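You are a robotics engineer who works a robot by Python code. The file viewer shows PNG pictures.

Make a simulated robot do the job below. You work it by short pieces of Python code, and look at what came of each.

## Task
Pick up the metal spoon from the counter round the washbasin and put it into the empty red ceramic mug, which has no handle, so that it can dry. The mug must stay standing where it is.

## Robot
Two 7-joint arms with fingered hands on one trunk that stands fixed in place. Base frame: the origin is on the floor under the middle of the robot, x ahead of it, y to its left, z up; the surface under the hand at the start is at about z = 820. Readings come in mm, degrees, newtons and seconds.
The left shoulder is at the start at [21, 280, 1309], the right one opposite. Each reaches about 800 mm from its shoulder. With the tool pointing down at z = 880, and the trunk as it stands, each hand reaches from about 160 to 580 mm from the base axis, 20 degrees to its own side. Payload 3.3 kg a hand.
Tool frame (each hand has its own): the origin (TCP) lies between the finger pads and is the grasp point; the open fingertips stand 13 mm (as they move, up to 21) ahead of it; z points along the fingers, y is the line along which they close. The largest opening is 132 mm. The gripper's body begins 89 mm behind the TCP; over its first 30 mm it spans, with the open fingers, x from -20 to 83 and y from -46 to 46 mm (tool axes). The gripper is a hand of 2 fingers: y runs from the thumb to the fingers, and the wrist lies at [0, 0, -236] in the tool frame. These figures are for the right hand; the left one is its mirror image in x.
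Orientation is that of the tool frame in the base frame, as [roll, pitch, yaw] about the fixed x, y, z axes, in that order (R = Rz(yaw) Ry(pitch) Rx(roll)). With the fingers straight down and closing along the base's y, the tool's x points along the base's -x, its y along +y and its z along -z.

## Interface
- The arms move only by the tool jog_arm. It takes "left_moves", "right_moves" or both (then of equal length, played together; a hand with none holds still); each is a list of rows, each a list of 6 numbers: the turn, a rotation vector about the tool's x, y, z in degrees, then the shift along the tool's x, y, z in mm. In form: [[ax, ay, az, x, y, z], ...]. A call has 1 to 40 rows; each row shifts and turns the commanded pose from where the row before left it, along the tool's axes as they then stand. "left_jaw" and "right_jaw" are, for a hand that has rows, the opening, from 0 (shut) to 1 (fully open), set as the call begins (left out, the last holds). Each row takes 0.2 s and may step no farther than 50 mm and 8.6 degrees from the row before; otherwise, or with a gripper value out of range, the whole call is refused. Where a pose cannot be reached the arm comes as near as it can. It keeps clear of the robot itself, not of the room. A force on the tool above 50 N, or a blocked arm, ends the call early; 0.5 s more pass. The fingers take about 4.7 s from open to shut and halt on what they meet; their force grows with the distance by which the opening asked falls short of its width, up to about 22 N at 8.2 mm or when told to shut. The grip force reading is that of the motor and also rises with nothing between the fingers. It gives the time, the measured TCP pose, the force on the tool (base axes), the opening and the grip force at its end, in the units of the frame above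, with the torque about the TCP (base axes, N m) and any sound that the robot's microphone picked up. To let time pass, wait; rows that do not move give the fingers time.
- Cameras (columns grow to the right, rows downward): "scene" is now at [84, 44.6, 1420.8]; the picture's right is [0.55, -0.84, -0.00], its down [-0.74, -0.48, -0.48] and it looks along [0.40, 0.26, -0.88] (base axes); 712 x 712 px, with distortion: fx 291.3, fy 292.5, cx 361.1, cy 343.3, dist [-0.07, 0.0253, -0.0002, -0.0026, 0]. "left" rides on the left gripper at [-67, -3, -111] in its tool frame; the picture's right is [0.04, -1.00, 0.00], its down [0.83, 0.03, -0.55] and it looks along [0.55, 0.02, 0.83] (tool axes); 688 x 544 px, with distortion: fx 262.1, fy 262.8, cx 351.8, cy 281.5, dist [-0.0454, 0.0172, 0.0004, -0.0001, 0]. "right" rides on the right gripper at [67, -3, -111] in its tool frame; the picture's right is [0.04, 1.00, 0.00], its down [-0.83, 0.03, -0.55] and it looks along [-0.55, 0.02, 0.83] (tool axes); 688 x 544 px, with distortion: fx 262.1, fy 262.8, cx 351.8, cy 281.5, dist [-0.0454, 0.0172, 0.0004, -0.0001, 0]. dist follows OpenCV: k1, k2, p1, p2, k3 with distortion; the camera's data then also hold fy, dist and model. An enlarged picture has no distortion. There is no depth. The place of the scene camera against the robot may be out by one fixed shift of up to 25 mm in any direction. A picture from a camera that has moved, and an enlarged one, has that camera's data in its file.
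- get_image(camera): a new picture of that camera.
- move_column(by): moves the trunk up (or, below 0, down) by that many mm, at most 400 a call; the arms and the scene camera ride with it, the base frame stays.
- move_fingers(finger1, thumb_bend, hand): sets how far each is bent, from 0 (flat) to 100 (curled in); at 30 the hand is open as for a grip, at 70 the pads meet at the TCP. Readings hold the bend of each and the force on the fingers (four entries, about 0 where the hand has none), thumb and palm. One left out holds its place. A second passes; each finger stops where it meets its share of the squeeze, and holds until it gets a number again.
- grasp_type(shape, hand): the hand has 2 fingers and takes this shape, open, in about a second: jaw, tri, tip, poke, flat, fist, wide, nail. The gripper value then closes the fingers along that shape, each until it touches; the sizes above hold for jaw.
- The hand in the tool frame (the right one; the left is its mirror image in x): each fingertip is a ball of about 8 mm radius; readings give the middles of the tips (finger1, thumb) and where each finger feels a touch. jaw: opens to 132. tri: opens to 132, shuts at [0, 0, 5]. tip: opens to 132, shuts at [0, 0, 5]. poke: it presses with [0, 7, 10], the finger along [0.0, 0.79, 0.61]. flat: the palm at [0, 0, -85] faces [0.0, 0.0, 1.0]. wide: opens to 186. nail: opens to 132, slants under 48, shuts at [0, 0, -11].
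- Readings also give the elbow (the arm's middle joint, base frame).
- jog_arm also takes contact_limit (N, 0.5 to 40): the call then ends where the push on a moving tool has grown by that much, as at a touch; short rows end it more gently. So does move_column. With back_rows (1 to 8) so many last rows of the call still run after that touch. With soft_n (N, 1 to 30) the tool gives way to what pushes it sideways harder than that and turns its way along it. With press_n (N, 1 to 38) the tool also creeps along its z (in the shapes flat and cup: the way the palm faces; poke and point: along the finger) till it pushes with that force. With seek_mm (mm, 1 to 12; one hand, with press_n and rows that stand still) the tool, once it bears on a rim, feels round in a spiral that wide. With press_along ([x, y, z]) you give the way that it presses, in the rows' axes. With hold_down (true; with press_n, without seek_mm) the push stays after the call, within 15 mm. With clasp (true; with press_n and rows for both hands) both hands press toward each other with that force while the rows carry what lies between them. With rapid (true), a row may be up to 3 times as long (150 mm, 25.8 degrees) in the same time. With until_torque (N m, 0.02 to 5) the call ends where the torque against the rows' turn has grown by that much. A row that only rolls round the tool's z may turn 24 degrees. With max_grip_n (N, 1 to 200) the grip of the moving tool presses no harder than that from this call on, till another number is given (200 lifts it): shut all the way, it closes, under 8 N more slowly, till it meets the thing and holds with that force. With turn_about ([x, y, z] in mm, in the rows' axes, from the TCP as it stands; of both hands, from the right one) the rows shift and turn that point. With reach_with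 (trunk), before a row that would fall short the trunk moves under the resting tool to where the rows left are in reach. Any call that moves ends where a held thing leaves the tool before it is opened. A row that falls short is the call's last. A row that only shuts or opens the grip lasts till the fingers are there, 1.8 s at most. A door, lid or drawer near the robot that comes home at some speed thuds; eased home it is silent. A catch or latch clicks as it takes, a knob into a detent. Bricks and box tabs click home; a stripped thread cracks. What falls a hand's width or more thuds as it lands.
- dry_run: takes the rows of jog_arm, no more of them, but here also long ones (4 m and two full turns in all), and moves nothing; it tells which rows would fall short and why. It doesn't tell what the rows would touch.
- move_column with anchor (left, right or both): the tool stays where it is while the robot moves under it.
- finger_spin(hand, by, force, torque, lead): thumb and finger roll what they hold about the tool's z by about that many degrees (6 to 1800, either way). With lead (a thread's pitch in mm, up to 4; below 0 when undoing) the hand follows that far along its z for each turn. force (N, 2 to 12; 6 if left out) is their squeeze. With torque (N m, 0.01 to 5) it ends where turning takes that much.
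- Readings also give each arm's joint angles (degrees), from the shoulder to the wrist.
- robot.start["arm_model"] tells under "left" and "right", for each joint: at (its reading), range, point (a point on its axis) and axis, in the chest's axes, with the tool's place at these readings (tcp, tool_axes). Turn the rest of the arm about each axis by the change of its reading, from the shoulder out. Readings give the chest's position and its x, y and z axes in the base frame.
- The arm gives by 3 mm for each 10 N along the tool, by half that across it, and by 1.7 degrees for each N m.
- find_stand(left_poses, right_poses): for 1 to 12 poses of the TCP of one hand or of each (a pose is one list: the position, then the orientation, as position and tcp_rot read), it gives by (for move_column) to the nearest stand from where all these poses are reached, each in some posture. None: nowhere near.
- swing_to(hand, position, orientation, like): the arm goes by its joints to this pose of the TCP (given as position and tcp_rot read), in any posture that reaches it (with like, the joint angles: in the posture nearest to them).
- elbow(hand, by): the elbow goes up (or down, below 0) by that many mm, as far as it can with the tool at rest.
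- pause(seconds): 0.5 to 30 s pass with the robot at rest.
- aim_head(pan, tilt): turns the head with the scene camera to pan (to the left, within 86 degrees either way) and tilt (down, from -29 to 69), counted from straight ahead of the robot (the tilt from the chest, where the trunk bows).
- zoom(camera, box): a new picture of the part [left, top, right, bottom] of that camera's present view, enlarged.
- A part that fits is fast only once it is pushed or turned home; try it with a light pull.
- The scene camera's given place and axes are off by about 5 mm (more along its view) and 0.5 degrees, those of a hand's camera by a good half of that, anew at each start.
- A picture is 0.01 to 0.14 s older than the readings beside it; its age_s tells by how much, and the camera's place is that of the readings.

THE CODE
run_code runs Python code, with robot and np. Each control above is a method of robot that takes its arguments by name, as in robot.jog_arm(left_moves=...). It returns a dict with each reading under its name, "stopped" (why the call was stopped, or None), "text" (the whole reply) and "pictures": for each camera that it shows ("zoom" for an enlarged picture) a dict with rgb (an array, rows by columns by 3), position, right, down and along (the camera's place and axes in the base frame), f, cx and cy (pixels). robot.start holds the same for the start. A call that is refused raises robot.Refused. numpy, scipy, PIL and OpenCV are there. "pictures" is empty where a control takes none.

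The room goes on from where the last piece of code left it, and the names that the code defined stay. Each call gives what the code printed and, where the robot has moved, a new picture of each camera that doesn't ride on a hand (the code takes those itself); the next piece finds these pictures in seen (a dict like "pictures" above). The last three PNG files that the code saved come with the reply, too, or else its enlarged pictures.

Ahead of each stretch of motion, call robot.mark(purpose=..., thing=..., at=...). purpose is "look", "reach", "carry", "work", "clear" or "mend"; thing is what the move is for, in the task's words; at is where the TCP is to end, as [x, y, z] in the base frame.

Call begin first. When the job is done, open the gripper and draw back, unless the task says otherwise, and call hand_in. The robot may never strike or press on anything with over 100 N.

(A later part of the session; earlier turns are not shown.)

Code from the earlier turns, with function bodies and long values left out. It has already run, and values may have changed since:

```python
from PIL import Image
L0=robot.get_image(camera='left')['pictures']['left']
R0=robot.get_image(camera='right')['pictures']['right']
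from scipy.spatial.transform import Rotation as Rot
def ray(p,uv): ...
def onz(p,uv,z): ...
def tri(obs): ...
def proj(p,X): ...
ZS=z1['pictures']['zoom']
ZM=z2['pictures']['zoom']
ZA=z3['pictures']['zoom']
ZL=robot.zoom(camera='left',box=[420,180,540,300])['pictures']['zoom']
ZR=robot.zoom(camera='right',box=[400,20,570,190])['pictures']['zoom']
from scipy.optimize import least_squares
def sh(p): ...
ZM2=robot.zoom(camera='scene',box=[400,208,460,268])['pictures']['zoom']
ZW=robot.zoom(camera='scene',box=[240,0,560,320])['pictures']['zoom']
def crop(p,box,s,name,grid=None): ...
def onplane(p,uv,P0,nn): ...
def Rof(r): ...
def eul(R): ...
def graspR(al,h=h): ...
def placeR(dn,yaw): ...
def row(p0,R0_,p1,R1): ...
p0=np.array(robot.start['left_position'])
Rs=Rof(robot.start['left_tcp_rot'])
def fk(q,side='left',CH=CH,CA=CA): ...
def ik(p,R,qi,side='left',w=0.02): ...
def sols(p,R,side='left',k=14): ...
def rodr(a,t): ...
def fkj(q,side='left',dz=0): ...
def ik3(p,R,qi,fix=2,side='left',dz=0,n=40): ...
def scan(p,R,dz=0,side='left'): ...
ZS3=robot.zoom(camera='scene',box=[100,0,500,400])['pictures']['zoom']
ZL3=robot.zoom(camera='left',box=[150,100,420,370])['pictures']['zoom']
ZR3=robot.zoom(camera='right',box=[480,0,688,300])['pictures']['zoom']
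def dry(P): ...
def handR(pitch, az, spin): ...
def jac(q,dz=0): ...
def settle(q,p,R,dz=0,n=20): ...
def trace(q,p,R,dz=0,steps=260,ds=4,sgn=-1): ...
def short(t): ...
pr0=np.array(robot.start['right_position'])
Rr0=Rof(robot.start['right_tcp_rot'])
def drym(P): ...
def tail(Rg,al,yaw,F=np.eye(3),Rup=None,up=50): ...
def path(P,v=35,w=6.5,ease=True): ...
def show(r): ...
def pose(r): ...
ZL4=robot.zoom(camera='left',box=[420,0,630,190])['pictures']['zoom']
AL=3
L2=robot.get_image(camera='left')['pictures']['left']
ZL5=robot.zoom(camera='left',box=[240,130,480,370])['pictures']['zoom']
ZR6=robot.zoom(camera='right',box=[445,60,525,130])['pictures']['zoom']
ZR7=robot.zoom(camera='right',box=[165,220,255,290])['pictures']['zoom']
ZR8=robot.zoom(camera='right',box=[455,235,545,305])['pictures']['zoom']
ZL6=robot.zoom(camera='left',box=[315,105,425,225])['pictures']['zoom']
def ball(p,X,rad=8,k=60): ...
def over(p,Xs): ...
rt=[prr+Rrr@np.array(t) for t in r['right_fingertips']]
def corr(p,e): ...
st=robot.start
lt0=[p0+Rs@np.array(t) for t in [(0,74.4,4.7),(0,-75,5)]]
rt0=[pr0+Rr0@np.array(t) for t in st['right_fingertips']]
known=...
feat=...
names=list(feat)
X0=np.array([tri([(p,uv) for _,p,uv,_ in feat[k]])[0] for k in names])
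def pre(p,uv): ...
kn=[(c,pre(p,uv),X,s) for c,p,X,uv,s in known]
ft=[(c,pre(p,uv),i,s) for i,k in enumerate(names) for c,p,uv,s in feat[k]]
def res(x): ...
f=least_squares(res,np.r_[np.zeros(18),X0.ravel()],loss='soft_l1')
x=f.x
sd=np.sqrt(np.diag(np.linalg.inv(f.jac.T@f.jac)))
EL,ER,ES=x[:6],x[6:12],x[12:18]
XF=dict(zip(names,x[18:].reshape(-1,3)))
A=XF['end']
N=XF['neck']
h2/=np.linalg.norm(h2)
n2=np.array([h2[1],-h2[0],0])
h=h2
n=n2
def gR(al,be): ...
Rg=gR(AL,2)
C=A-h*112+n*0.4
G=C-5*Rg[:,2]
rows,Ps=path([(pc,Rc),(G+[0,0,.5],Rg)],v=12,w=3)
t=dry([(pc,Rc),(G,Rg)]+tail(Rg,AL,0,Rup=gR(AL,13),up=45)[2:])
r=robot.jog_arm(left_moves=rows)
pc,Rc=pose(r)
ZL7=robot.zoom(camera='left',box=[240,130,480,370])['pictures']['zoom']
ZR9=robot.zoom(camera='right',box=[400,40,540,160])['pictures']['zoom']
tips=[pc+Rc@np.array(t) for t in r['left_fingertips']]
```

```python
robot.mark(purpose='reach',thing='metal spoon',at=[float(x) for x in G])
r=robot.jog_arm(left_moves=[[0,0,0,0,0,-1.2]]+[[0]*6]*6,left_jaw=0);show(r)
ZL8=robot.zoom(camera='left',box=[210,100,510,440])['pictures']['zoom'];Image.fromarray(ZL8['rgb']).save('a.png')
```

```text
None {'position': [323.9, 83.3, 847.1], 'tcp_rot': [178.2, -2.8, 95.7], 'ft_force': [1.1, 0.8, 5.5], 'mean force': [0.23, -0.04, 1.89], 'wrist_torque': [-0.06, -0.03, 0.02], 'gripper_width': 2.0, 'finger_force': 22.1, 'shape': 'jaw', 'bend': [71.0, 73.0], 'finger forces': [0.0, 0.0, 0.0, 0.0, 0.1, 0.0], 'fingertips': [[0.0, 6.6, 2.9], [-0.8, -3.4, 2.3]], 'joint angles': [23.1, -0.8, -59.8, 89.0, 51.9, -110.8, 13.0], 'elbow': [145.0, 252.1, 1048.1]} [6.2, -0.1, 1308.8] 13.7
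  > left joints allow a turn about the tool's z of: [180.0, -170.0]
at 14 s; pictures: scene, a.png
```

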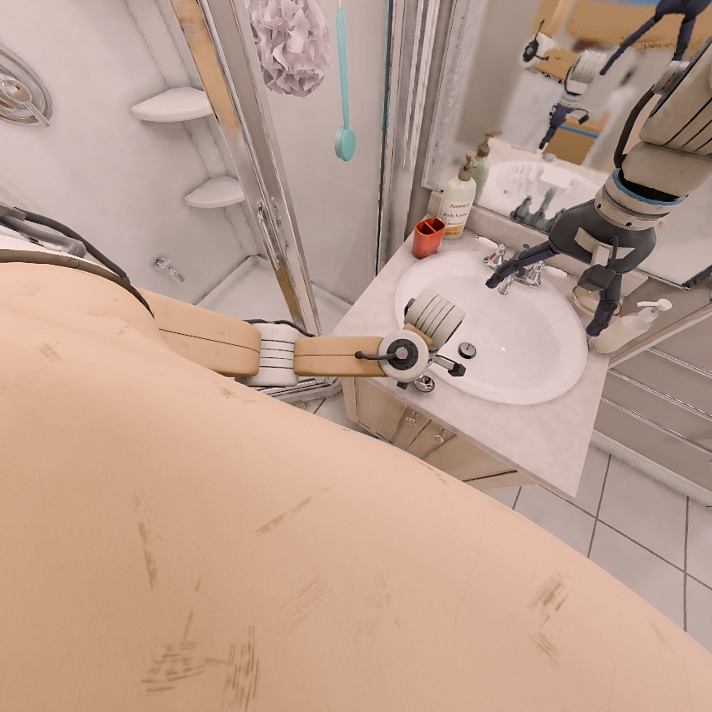

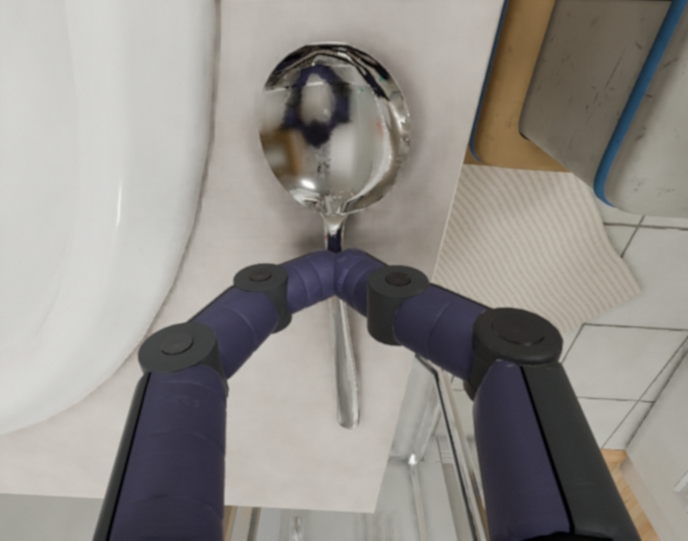

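```python
print(r['text'])
g=robot.get_image(camera='left');print(g['text'])
ZL9=robot.zoom(camera='left',box=[310,220,410,320])['pictures']['zoom']
ZR10=robot.zoom(camera='right',box=[430,65,510,135])['pictures']['zoom']
ZS10=robot.zoom(camera='scene',box=[380,350,450,420])['pictures']['zoom']
Image.fromarray(np.hstack([ZL9['rgb'],ZR10['rgb']])).save('a.png');Image.fromarray(ZS10['rgb']).save('b.png')
ZL10=robot.zoom(camera='left',box=[240,130,480,370])['pictures']['zoom']
Image.fromarray(np.hstack([ZL7['rgb'],ZL10['rgb']])).save('c.png')
```

```text
clock: 13.7
left_position: [323.9, 83.3, 847.1]
left_tcp_rot: [178.2, -2.8, 95.7]
left_ft_force: [1.1, 0.8, 5.5]
left_mean force: [0.23, -0.04, 1.89]
left_wrist_torque: [-0.06, -0.03, 0.02]
left_gripper_width: 2.0
left_finger_force: 22.1
left_shape: jaw
left_bend: [71.0, 73.0]
left_finger forces: [0.0, 0.0, 0.0, 0.0, 0.1, 0.0]
left_fingertips: [[0.0, 6.6, 2.9], [-0.8, -3.4, 2.3]]
left_joint angles: [23.1, -0.8, -59.8, 89.0, 51.9, -110.8, 13.0]
left_elbow: [145.0, 252.1, 1048.1]
right_position: [406.3, -50.8, 1110.5]
right_tcp_rot: [-179.9, -0.1, 180.0]
right_ft_force: [0.7, -0.3, 0.2]
right_mean force: [-0.15, 0.14, 0.04]
right_wrist_torque: [-0.01, -0.01, -0.03]
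right_gripper_width: 131.6
right_finger_force: 0.1
right_shape: jaw
right_bend: [30.0, 30.0]
right_finger forces: [0.0, 0.1, 0.1, 0.1, 0.0, 0.0]
right_fingertips: [[0.0, 74.2, 5.1], [0.2, -73.9, 5.1]]
right_joint angles: [124.5, -7.8, -121.0, 78.4, -61.2, 40.0, 87.1]
right_elbow: [263.3, -216.0, 1458.0]
left joints allow a turn about the tool's z of: [180.0, -170.0]
trunk travel left (down, up): [-590.0, 171.0]
chest position: [6.2, -0.1, 1308.8]
chest axes: [[1.0, 0.0, -0.0089], [0.0, 1.0, -0.0001], [0.0089, 0.0001, 1.0]]
head pan, tilt: [33.2, 61.2]
taken
at 14 s; pictures: a.png, b.png, c.png
```

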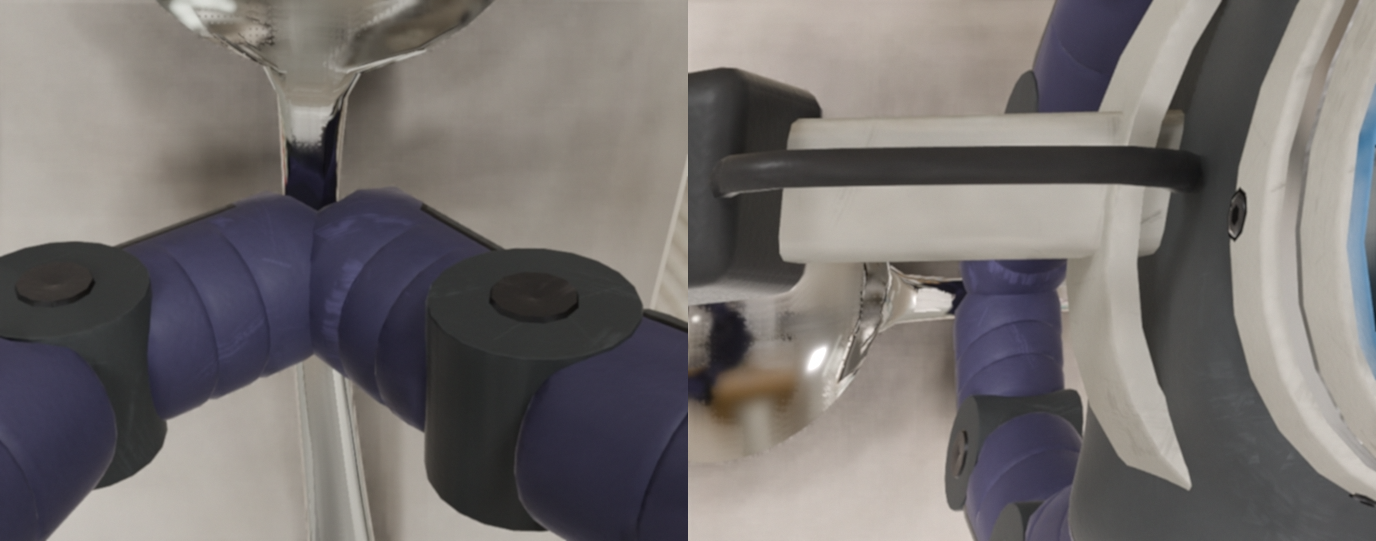

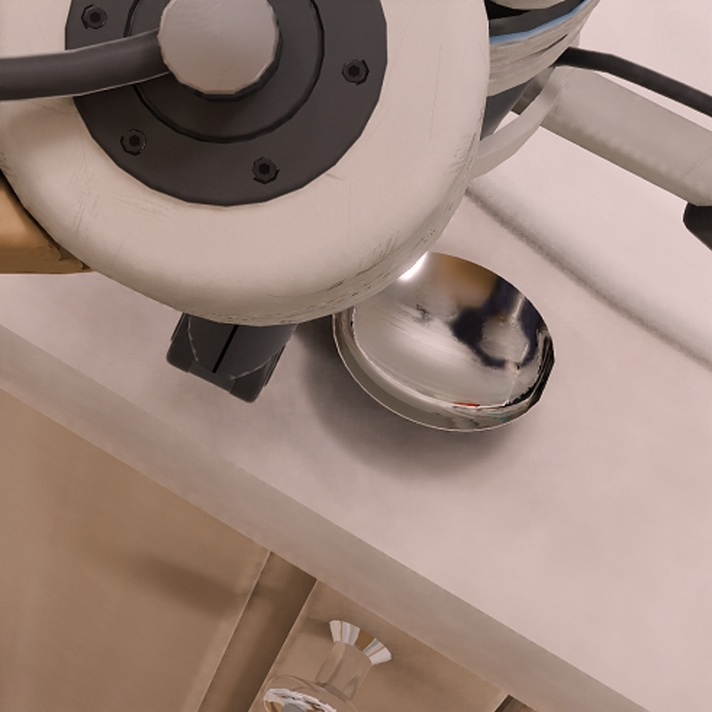

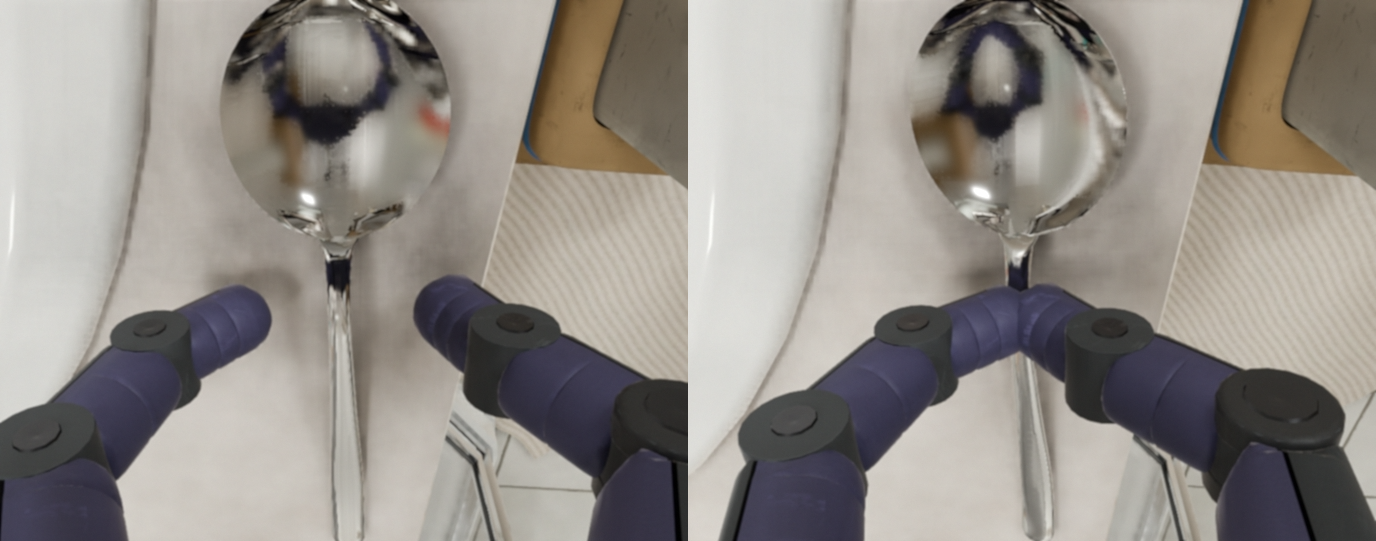

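```python
ZX=robot.zoom(camera='scene',box=[510,100,590,180])['pictures']['zoom'];Image.fromarray(ZX['rgb']).save('a.png')
crop(ZS,(330,290,480,400),7,'b.png')
crop(ZL9,(180,120,470,400),3.5,'c.png')
```

```text
at 14 s; pictures: a.png, b.png, c.png
```

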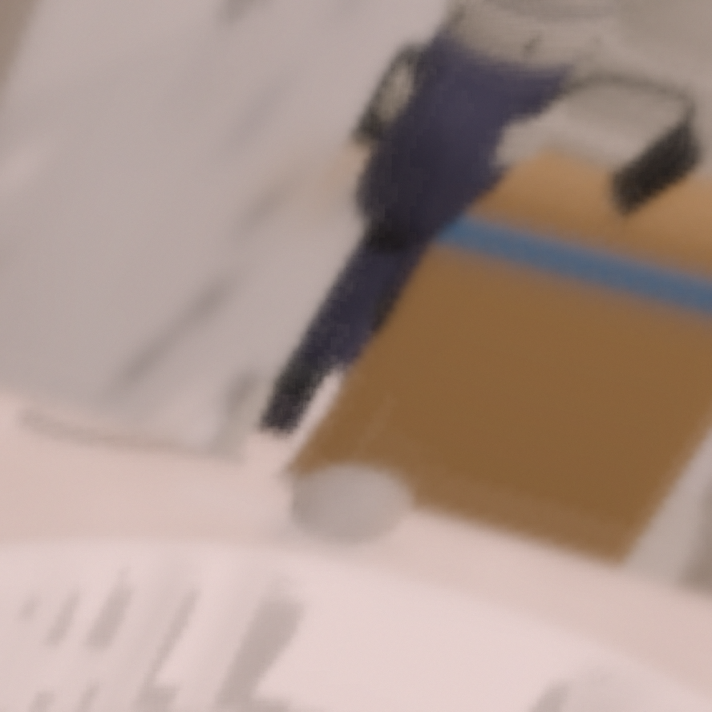

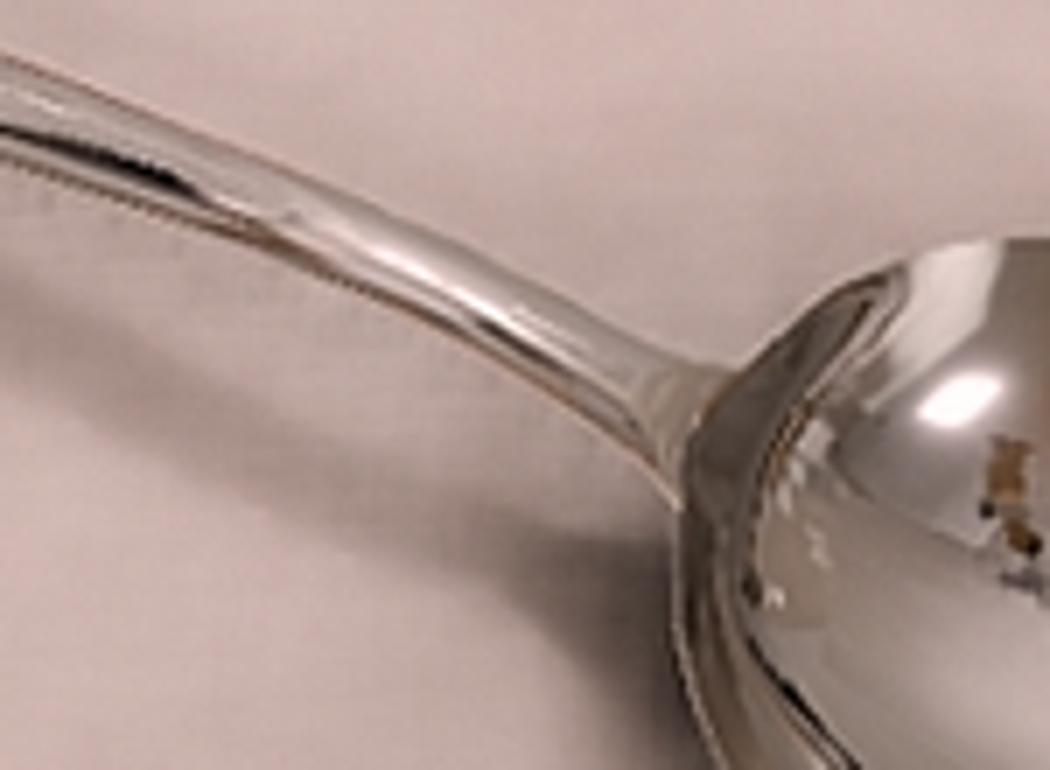

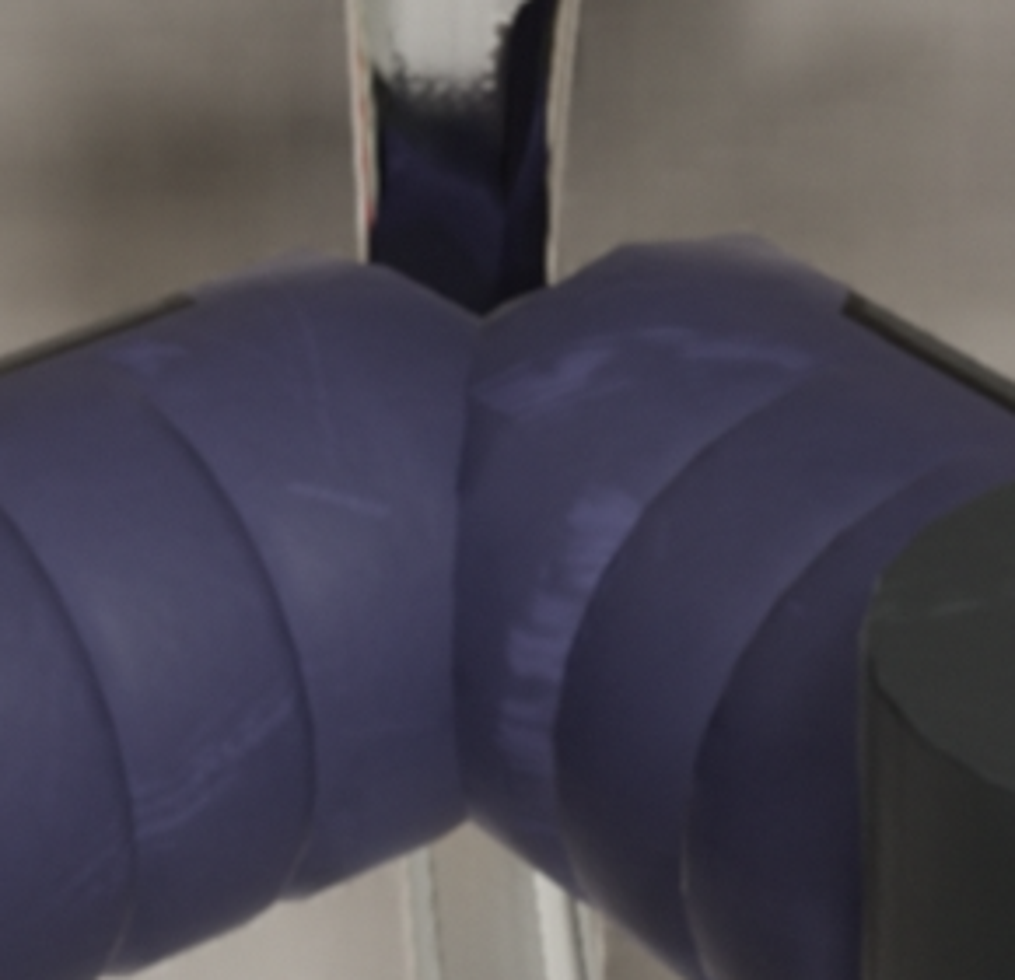

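```python
r=robot.pause(seconds=0.5);show(r)
```

```text
None {'position': [324.0, 83.3, 847.2], 'tcp_rot': [178.2, -2.8, 95.7], 'ft_force': [0.1, -0.6, 5.6], 'mean force': [0.39, 0.03, 5.3], 'wrist_torque': [0.02, -0.05, -0.01], 'gripper_width': 1.5, 'finger_force': 5.1, 'shape': 'jaw', 'bend': [71.0, 72.0], 'finger forces': [0.0, 0.0, 0.1, 0.0, 0.0, 0.0], 'fingertips': [[-0.1, 7.0, 4.2], [0.4, -4.0, 2.6]], 'joint angles': [23.1, -0.8, -59.8, 89.0, 51.9, -110.8, 13.0], 'elbow': [145.0, 252.1, 1048.1]} [6.3, -0.1, 1308.8] 14.2
at 14 s; pictures: scene
```

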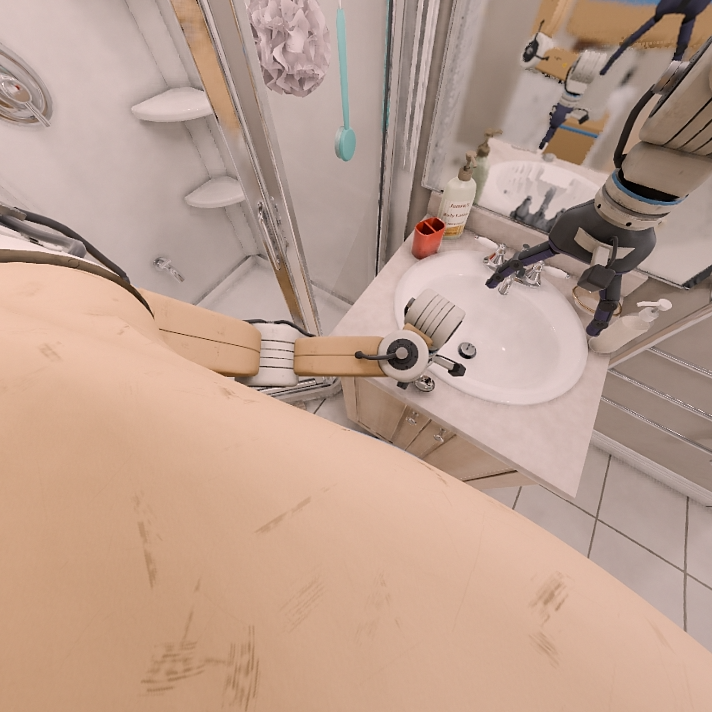

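```python
robot.mark(purpose='mend',thing='metal spoon',at=[323.7,84.0,840.3])
r=robot.jog_arm(left_moves=[[0]*6]*3+[[0,0,0,0,0,2.2]]*2,left_jaw=0.17);show(r)
pc,Rc=pose(r);tips=[pc+Rc@np.array(t) for t in r['left_fingertips']];print(tips)
ZL11=robot.zoom(camera='left',box=[240,130,480,370])['pictures']['zoom']
ZR11=robot.zoom(camera='right',box=[400,40,540,160])['pictures']['zoom']
Image.fromarray(np.hstack([over(corr(ZL11,EL),tips),over(corr(ZR11,ER),tips)])).save('a.png')
```

```text
None {'position': [322.1, 83.6, 839.3], 'tcp_rot': [178.5, -2.8, 95.7], 'ft_force': [0.2, -0.3, -0.2], 'wrist_torque': [-0.02, 0.03, 0.02], 'gripper_width': 23.5, 'finger_force': 0.1, 'shape': 'jaw', 'bend': [63.0, 63.0], 'finger forces': [0.0, 0.1, 0.0, 0.0, 0.1, 0.1], 'fingertips': [[0.2, 20.6, 4.3], [-0.2, -19.6, 3.6]], 'joint angles': [22.2, -1.1, -59.1, 88.0, 51.8, -109.5, 12.3], 'elbow': [142.4, 249.2, 1043.4]} [6.5, -0.0, 1308.7] 17.1
  > left joints allow a turn about the tool's z of: [180.0, -170.0]
[array([342.66504555,  86.03797081, 835.55497666]), array([302.69725577,  81.66445508, 835.18330446])]
at 17 s; pictures: scene, a.png
```

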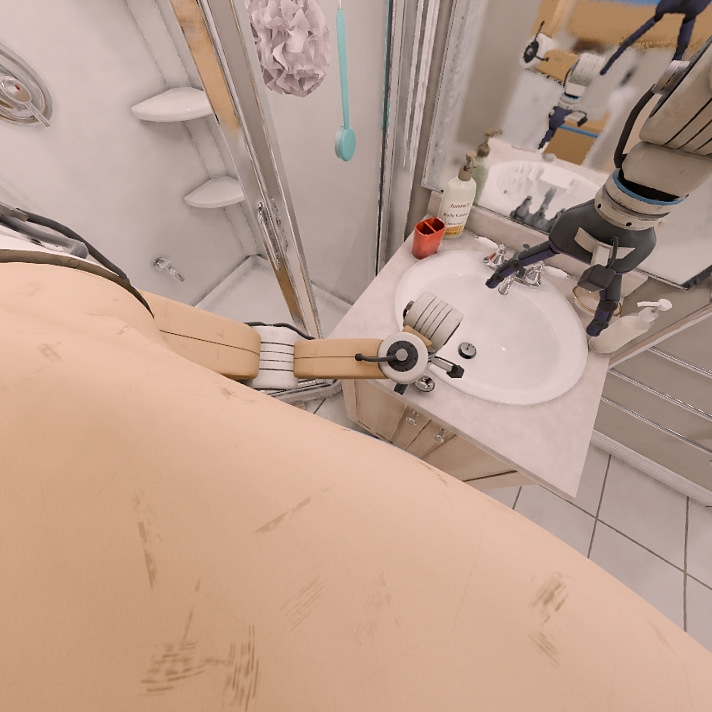

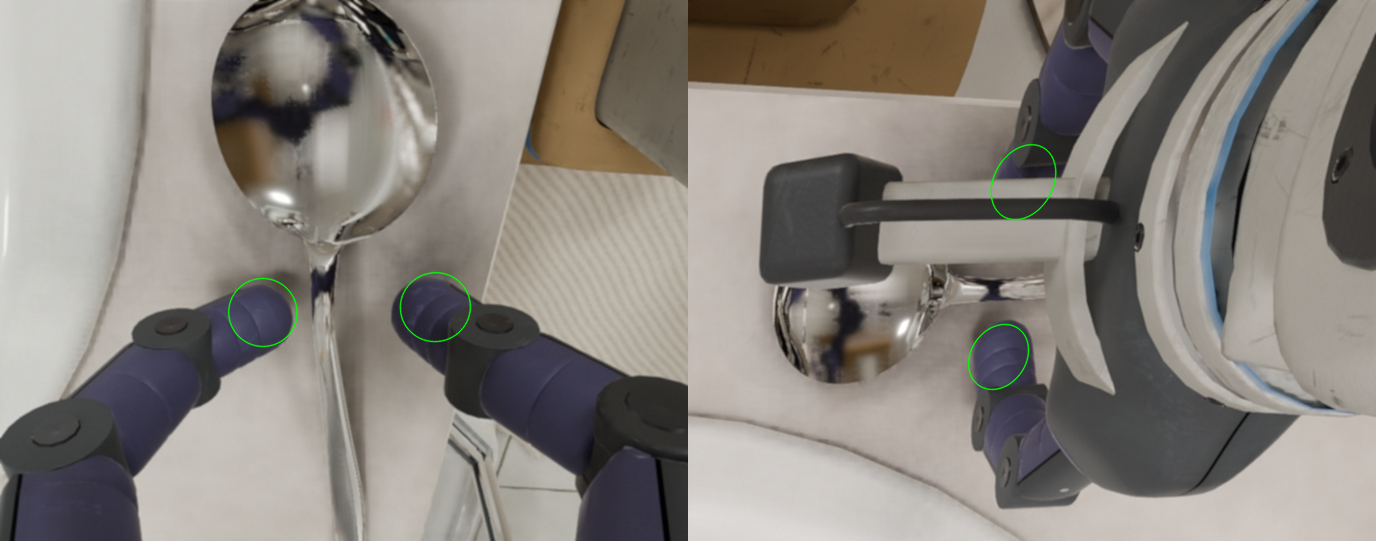

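```python
robot.mark(purpose='mend',thing='metal spoon',at=[324.0,84.0,839.5])
r=robot.jog_arm(left_moves=[[0,0,0,0,2.0,0]]+[[0]*6]*7,left_jaw=0,max_grip_n=7);show(r)
ZL12=robot.zoom(camera='left',box=[240,130,480,370])['pictures']['zoom']
ZL13=robot.zoom(camera='left',box=[310,220,410,320])['pictures']['zoom']
Image.fromarray(np.hstack([ZL12['rgb'],ZL13['rgb']])).save('a.png')
```

```text
None {'position': [325.8, 84.2, 839.7], 'tcp_rot': [178.5, -2.8, 95.7], 'ft_force': [0.2, -0.3, 0.2], 'mean force': [-0.05, -0.17, 0.07], 'wrist_torque': [0.0, -0.02, 0.02], 'gripper_width': 0.1, 'finger_force': 3.9, 'shape': 'jaw', 'bend': [71.0, 70.0], 'finger forces': [0.0, 0.0, 0.1, 0.1, 0.0, 0.0], 'fingertips': [[-0.1, 5.8, 6.2], [-0.4, -6.8, 5.2]], 'joint angles': [22.3, -1.5, -58.5, 87.4, 51.6, -109.2, 11.9], 'elbow': [143.3, 247.8, 1045.4]} [6.6, -0.0, 1308.7] 19.2
  > left joints allow a turn about the tool's z of: [170.0, -170.0]
at 19 s; pictures: scene, a.png
```

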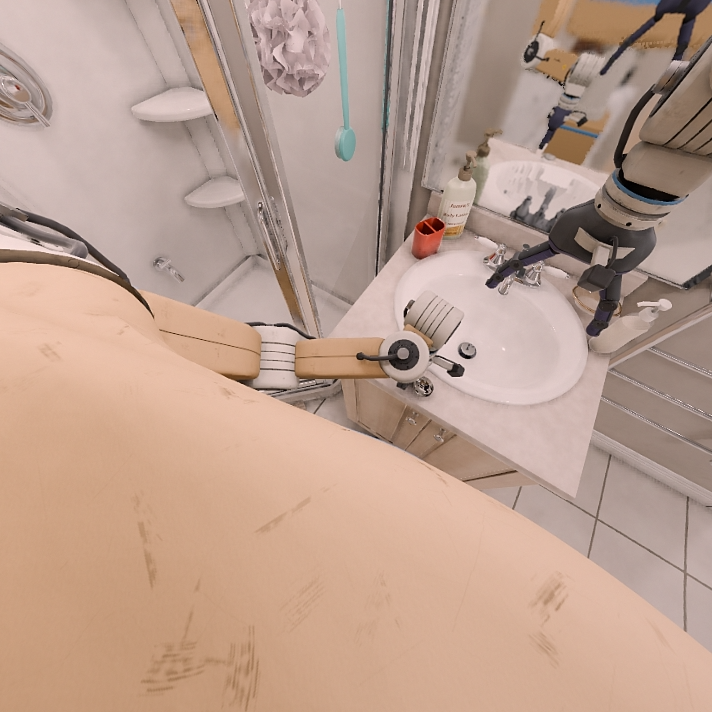

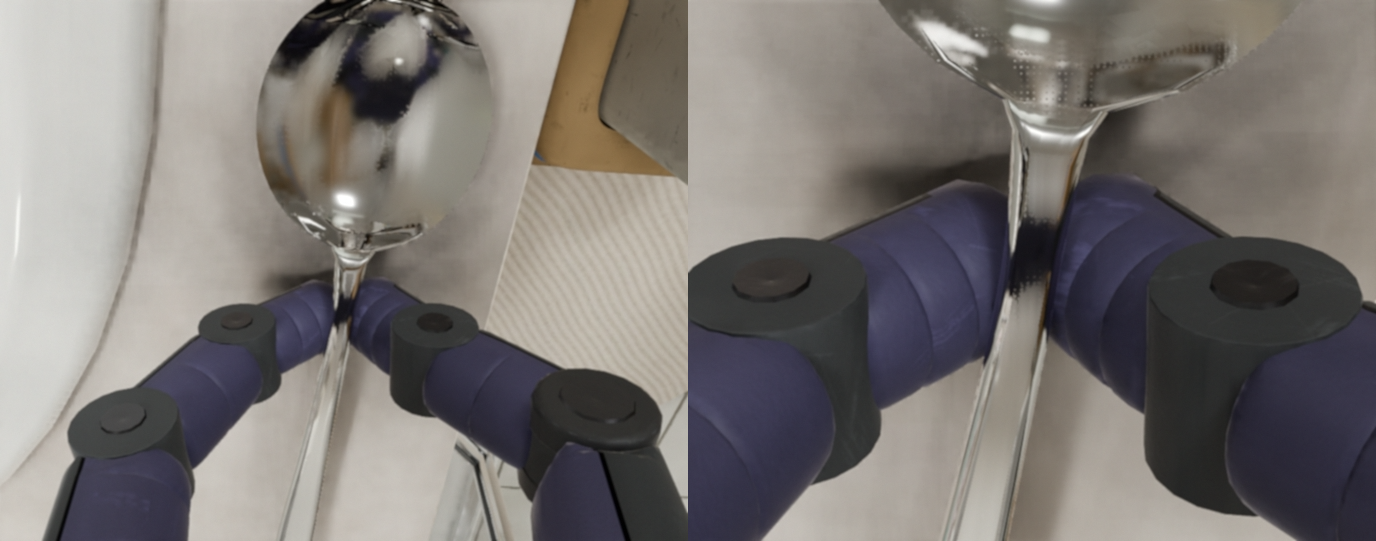

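```python
r2=r
ZL14=robot.zoom(camera='left',box=[210,100,510,440])['pictures']['zoom']
ZS14=robot.zoom(camera='scene',box=[380,350,450,420])['pictures']['zoom']
ZR14=robot.zoom(camera='right',box=[400,40,540,160])['pictures']['zoom']
Image.fromarray(np.hstack([ZL8['rgb'],ZL14['rgb']])).save('a.png')
Image.fromarray(np.hstack([ZS10['rgb'],ZS14['rgb']])).save('b.png')
Image.fromarray(np.hstack([ZR9['rgb'],ZR14['rgb']])).save('c.png')
```

```text
at 19 s; pictures: a.png, b.png, c.png
```

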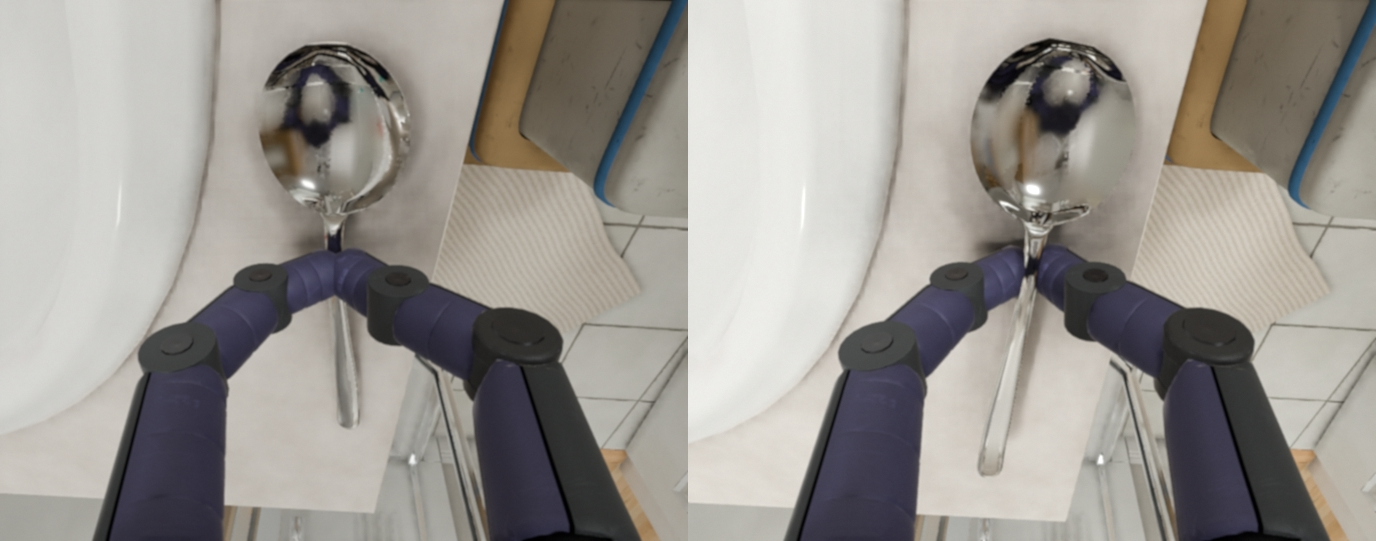

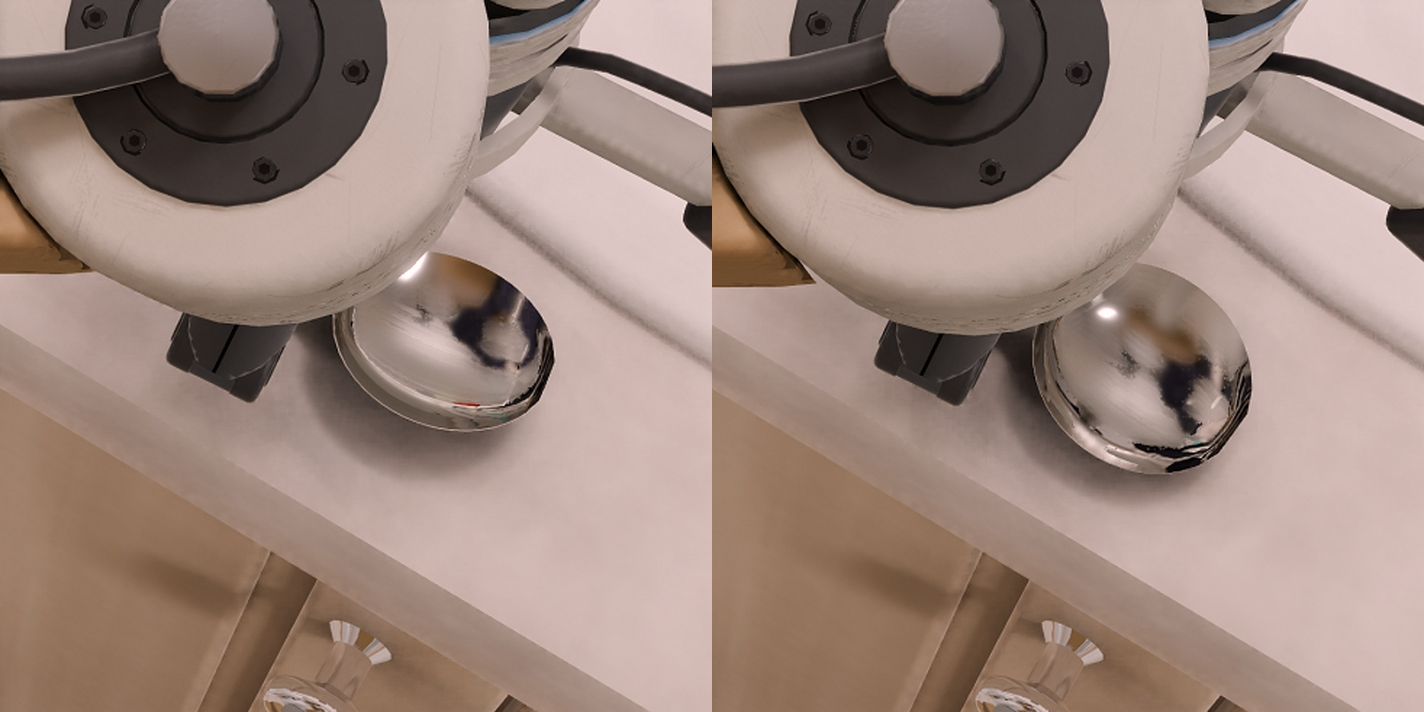

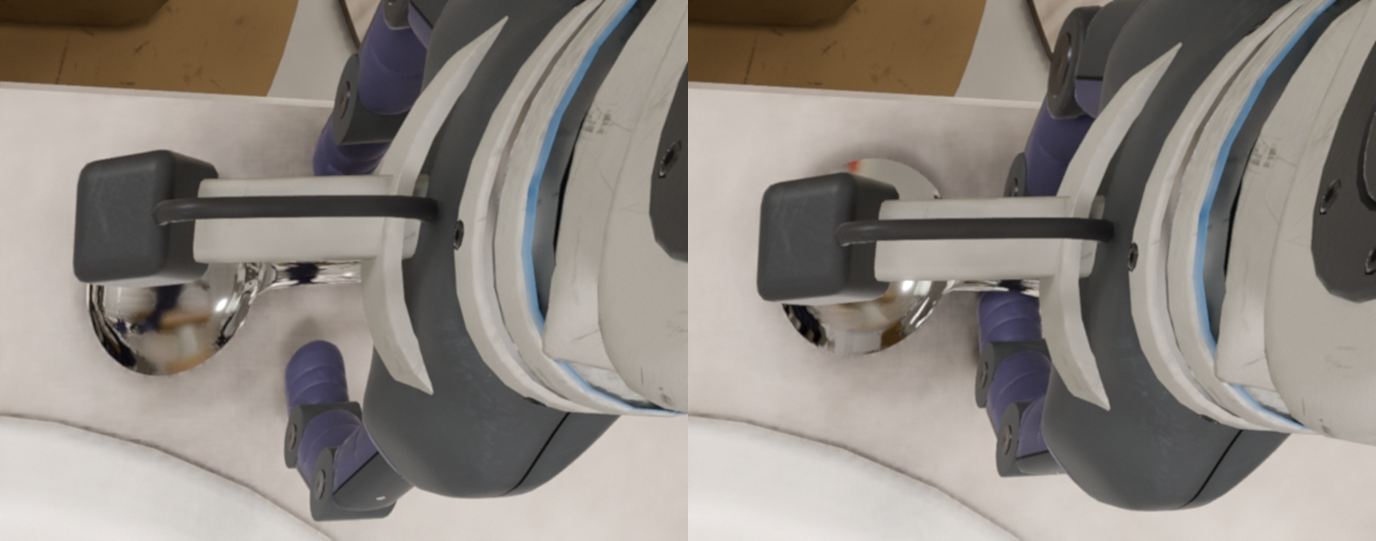

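```python
pc,Rc=pose(r2)
Rup=gR(AL,7);pup=np.array([324.5,84,866.])
rows,_=path([(pc,Rc),(pup,Rup)],v=12,w=3)
print(robot.dry_run(left_moves=rows)['text'])
robot.mark(purpose='mend',thing='metal spoon',at=[float(x) for x in pup])
r=robot.jog_arm(left_moves=[[0]*6]*4+rows,left_jaw=0.2);show(r)
r=robot.grasp_type(shape='nail',hand='left');show(r)
L3=robot.get_image(camera='left')['pictures']['left']
ZL15=robot.zoom(camera='left',box=[240,100,480,370])['pictures']['zoom']
ZR15=robot.zoom(camera='right',box=[400,40,540,160])['pictures']['zoom']
Image.fromarray(L3['rgb']).save('a.png');Image.fromarray(np.hstack([ZL15['rgb'],ZR15['rgb']])).save('b.png')
```

```text
every row is in reach
left fingertips at the last pose, as now bent (base frame): [[331.0, 85.0, 861.0], [318.0, 84.0, 861.0]]
None {'position': [323.7, 83.7, 865.8], 'tcp_rot': [172.8, -3.1, 96.6], 'ft_force': [0.4, 0.1, 0.7], 'wrist_torque': [0.03, -0.02, 0.02], 'gripper_width': 27.2, 'finger_force': 0.0, 'shape': 'jaw', 'bend': [62.0, 62.0], 'finger forces': [0.0, 0.0, 0.0, 0.0, 0.0, 0.0], 'fingertips': [[0.6, 21.3, 4.9], [0.4, -21.5, 5.0]], 'joint angles': [26.6, 3.7, -68.4, 96.6, 52.0, -112.6, 22.3], 'elbow': [161.0, 274.2, 1053.3]} [6.5, -0.0, 1308.7] 22.0
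  > left joints allow a turn about the tool's z of: [230.0, -150.0]
None {'position': [323.5, 83.3, 866.0], 'tcp_rot': [172.9, -3.1, 96.6], 'ft_force': [-0.1, -0.2, 0.6], 'wrist_torque': [-0.04, 0.05, -0.02], 'gripper_width': 126.9, 'finger_force': 0.0, 'shape': 'nail', 'bend': [31.0, 32.0], 'finger forces': [0.2, 0.0, 0.0, 0.1, 0.0, 0.1], 'fingertips': [[0.4, 72.5, 5.9], [0.6, -73.3, 6.4]], 'joint angles': [26.6, 3.6, -68.4, 96.5, 52.0, -112.6, 22.3], 'elbow': [160.2, 273.1, 1051.8]} [6.5, 0.1, 1308.7] 22.9
at 23 s; pictures: scene, a.png, b.png
```

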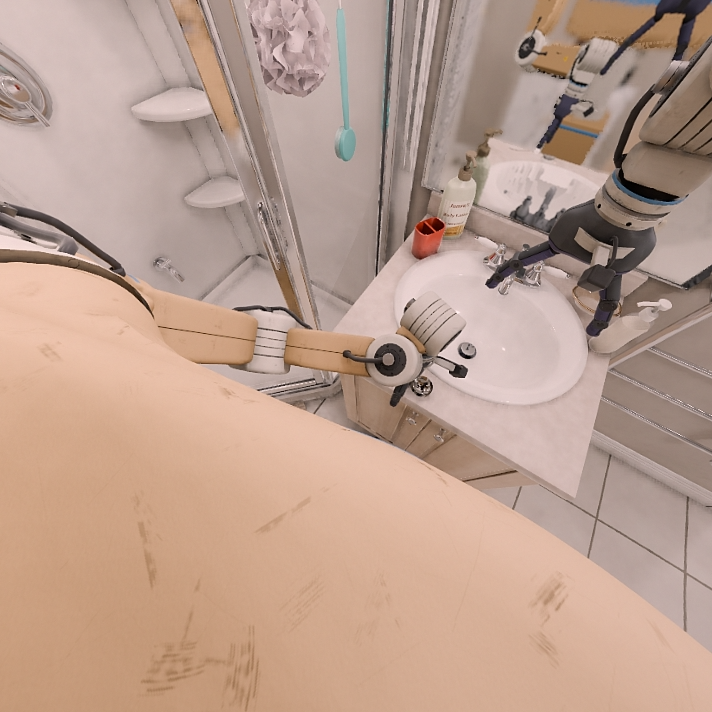

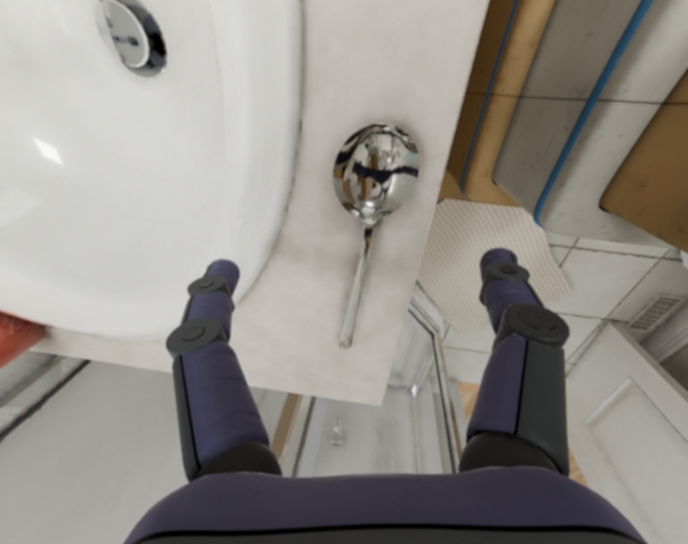

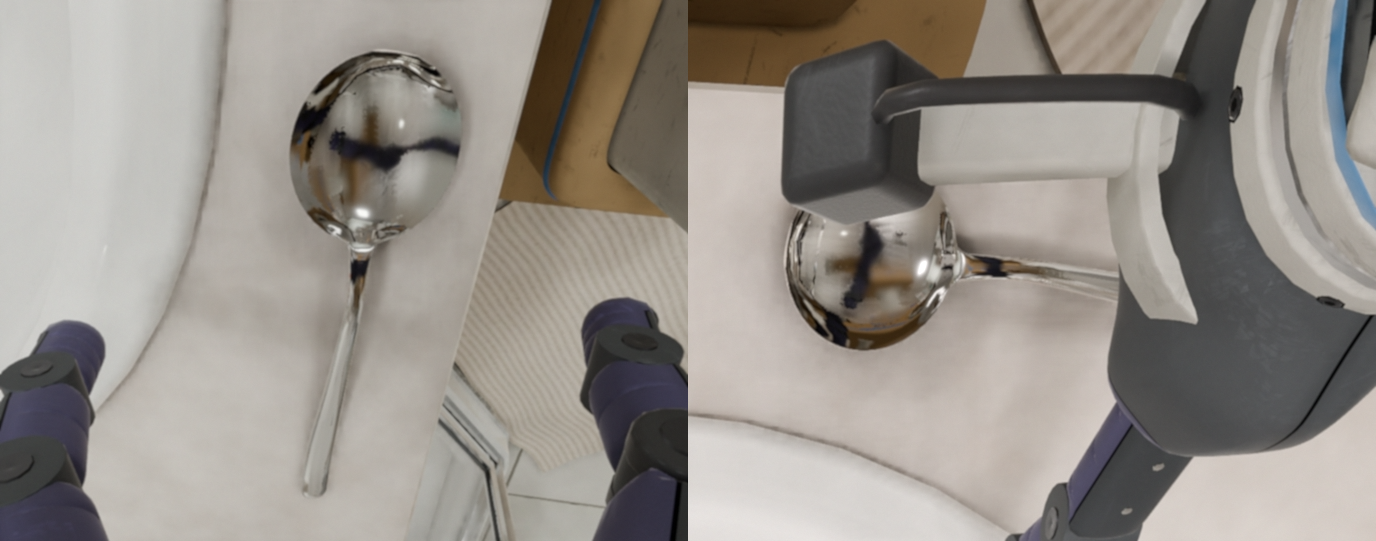

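```python
c15=corr(ZL15,EL)
A=onz(c15,(314,497),823);N=onz(c15,(362,250),837);print(A,N,np.linalg.norm(A-N),onz(c15,(388,50),836),onz(corr(ZR15,ER),(270,265),837))
h=A-N;h[2]=0;h/=np.linalg.norm(h);n=np.array([h[1],-h[0],0]);print(h)
for uv,z in [((360,265),838),((358,290),839.5),((354,312),839.5),((347,340),838),((338,380),834)]:
    X=onz(c15,uv,z);print(X.round(1),round((A-X)@h,1),round((X-A)@n,1))
pc,Rc=pose(r)
C=A-h*115-n*0.7;C[2]=838
Rh=gR(AL,4);ph=np.array([C[0],C[1],852.])
rows,_=path([(pc,Rc),(ph,Rh)],v=3,w=2);rows=[[0]*6]*(18-len(rows))+rows
print(ph,robot.dry_run(left_moves=rows)['text'])
robot.mark(purpose='mend',thing='metal spoon',at=[float(x) for x in ph])
r=robot.jog_arm(left_moves=rows,left_jaw=0.125);show(r)
ZL16=robot.zoom(camera='left',box=[240,130,480,370])['pictures']['zoom']
ZL17=robot.zoom(camera='left',box=[300,230,420,340])['pictures']['zoom']
ZR16=robot.zoom(camera='right',box=[430,65,510,135])['pictures']['zoom']
Image.fromarray(np.hstack([ZL16['rgb'],ZL17['rgb']])).save('a.png');Image.fromarray(ZR16['rgb']).save('b.png')
```

```text
[330.97170744 201.13941288 823.        ] [322.03082543  70.71308258 837.        ] 131.47991103614558 [321.50308883  21.23202109 836.        ] [321.58020172  68.43080036 837.        ]
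[0.0683907  0.99765862 0.        ]
[322.1  75.  838. ] 126.5 -0.2
[321.8  82.4 839.5] 119.1 -1.1
[322.2  90.1 839.5] 111.4 -1.2
[323.4 101.7 838. ] 99.7 -0.7
[325.1 121.8 834. ] 79.6 -0.4
[322.40841596  86.45654564 852.        ] every row is in reach
left fingertips at the last pose, as now bent (base frame): [[397.0, 83.0, 852.0], [251.0, 92.0, 841.0]]
None {'position': [324.5, 89.1, 852.6], 'tcp_rot': [175.8, -2.8, 86.4], 'ft_force': [-0.2, -0.4, -0.5], 'wrist_torque': [0.03, -0.01, -0.03], 'gripper_width': 16.8, 'finger_force': 0.1, 'shape': 'nail', 'bend': [71.0, 55.0], 'finger forces': [0.0, 0.1, 0.0, 0.0, 0.0, 0.0], 'fingertips': [[0.5, 16.2, -11.2], [0.0, -17.3, -11.2]], 'joint angles': [22.3, 2.2, -61.3, 94.5, 48.8, -110.0, 8.6], 'elbow': [145.0, 269.3, 1045.3]} [6.4, 0.1, 1308.7] 29.2
  > left joints allow a turn about the tool's z of: [210.0, -170.0]
at 29 s; pictures: scene, a.png, b.png
```

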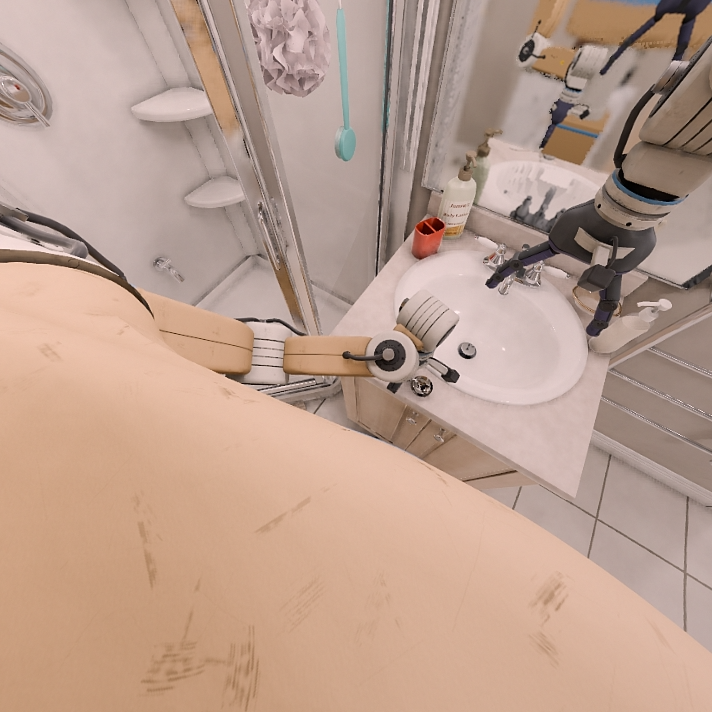

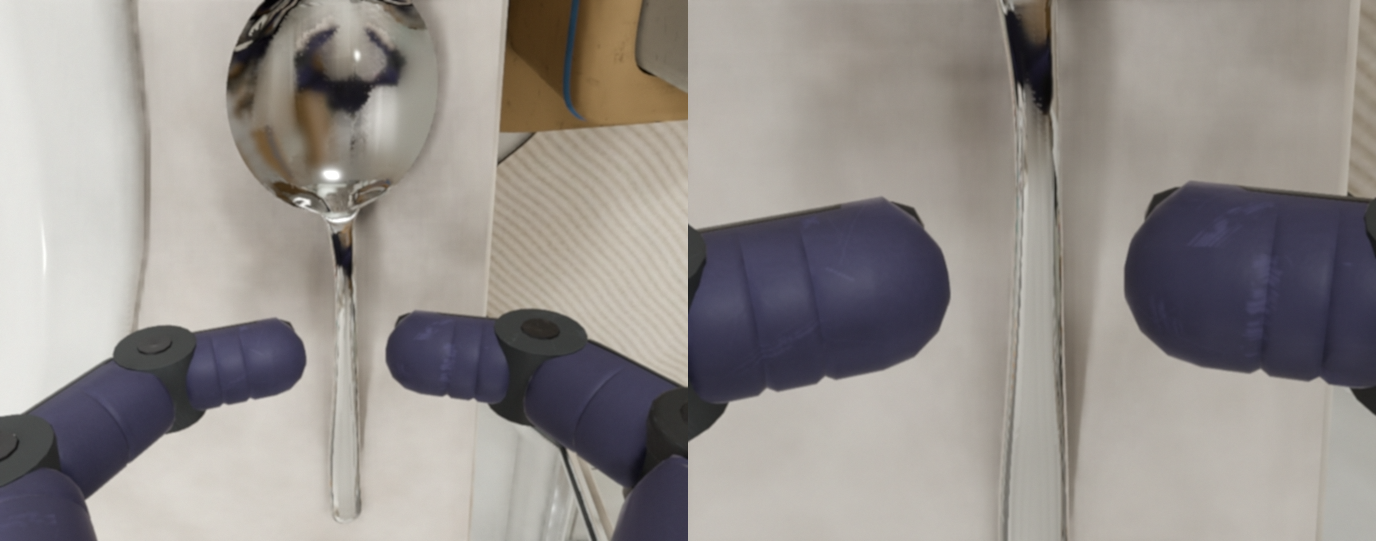

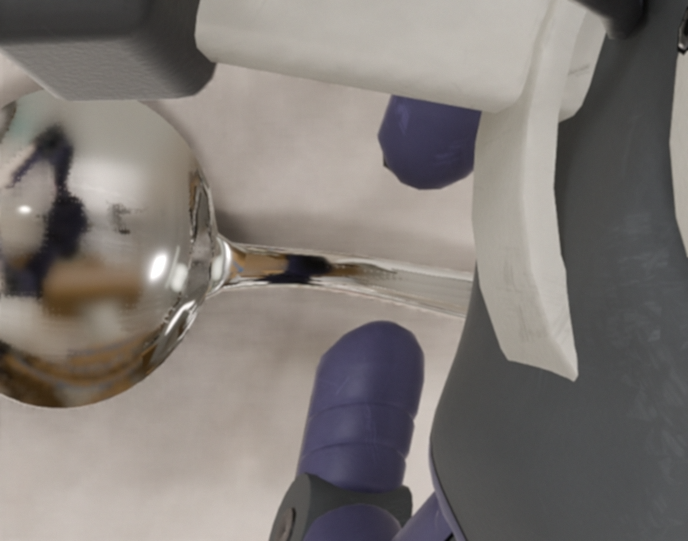

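```python
r3=r
ZL18=robot.zoom(camera='left',box=[322,262,402,318])['pictures']['zoom']
ZR18=robot.zoom(camera='right',box=[475,75,515,125])['pictures']['zoom']
pc,Rc=pose(r);tips=[pc+Rc@np.array(t) for t in r['left_fingertips']]
def br(im,g=.55): return (255*(im/255.)**g).astype(np.uint8)
Image.fromarray(br(ZL18['rgb'])).resize((1376,1082),Image.BICUBIC).save('a.png')
Image.fromarray(br(ZR18['rgb'])).resize((1376,1082),Image.BICUBIC).save('b.png')
ZX=robot.zoom(camera='scene',box=[510,100,590,180])['pictures']['zoom']
print(ZL18['f'],ZR18['f'],[proj(corr(ZL18,EL),t)*2 for t in tips],[proj(corr(ZR18,ER),t)*2 for t in tips])
print(Rc.T@(corr(ZL18,EL)['position']-np.mean(tips,0)),Rc.T@(corr(ZR18,ER)['position']-np.mean(tips,0)))
```

```text
2250.3 2689.6 [array([ 78.06328397, 469.12602492]), array([1285.84284051,  414.10685432])] [array([230.90420274, 916.00721154]), array([436.15955439, 171.45860639])]
[ -69.4552755     1.85600292 -103.78664393] [-122.63414994   55.61462695 -363.51694792]
at 29 s; pictures: a.png, b.png
```

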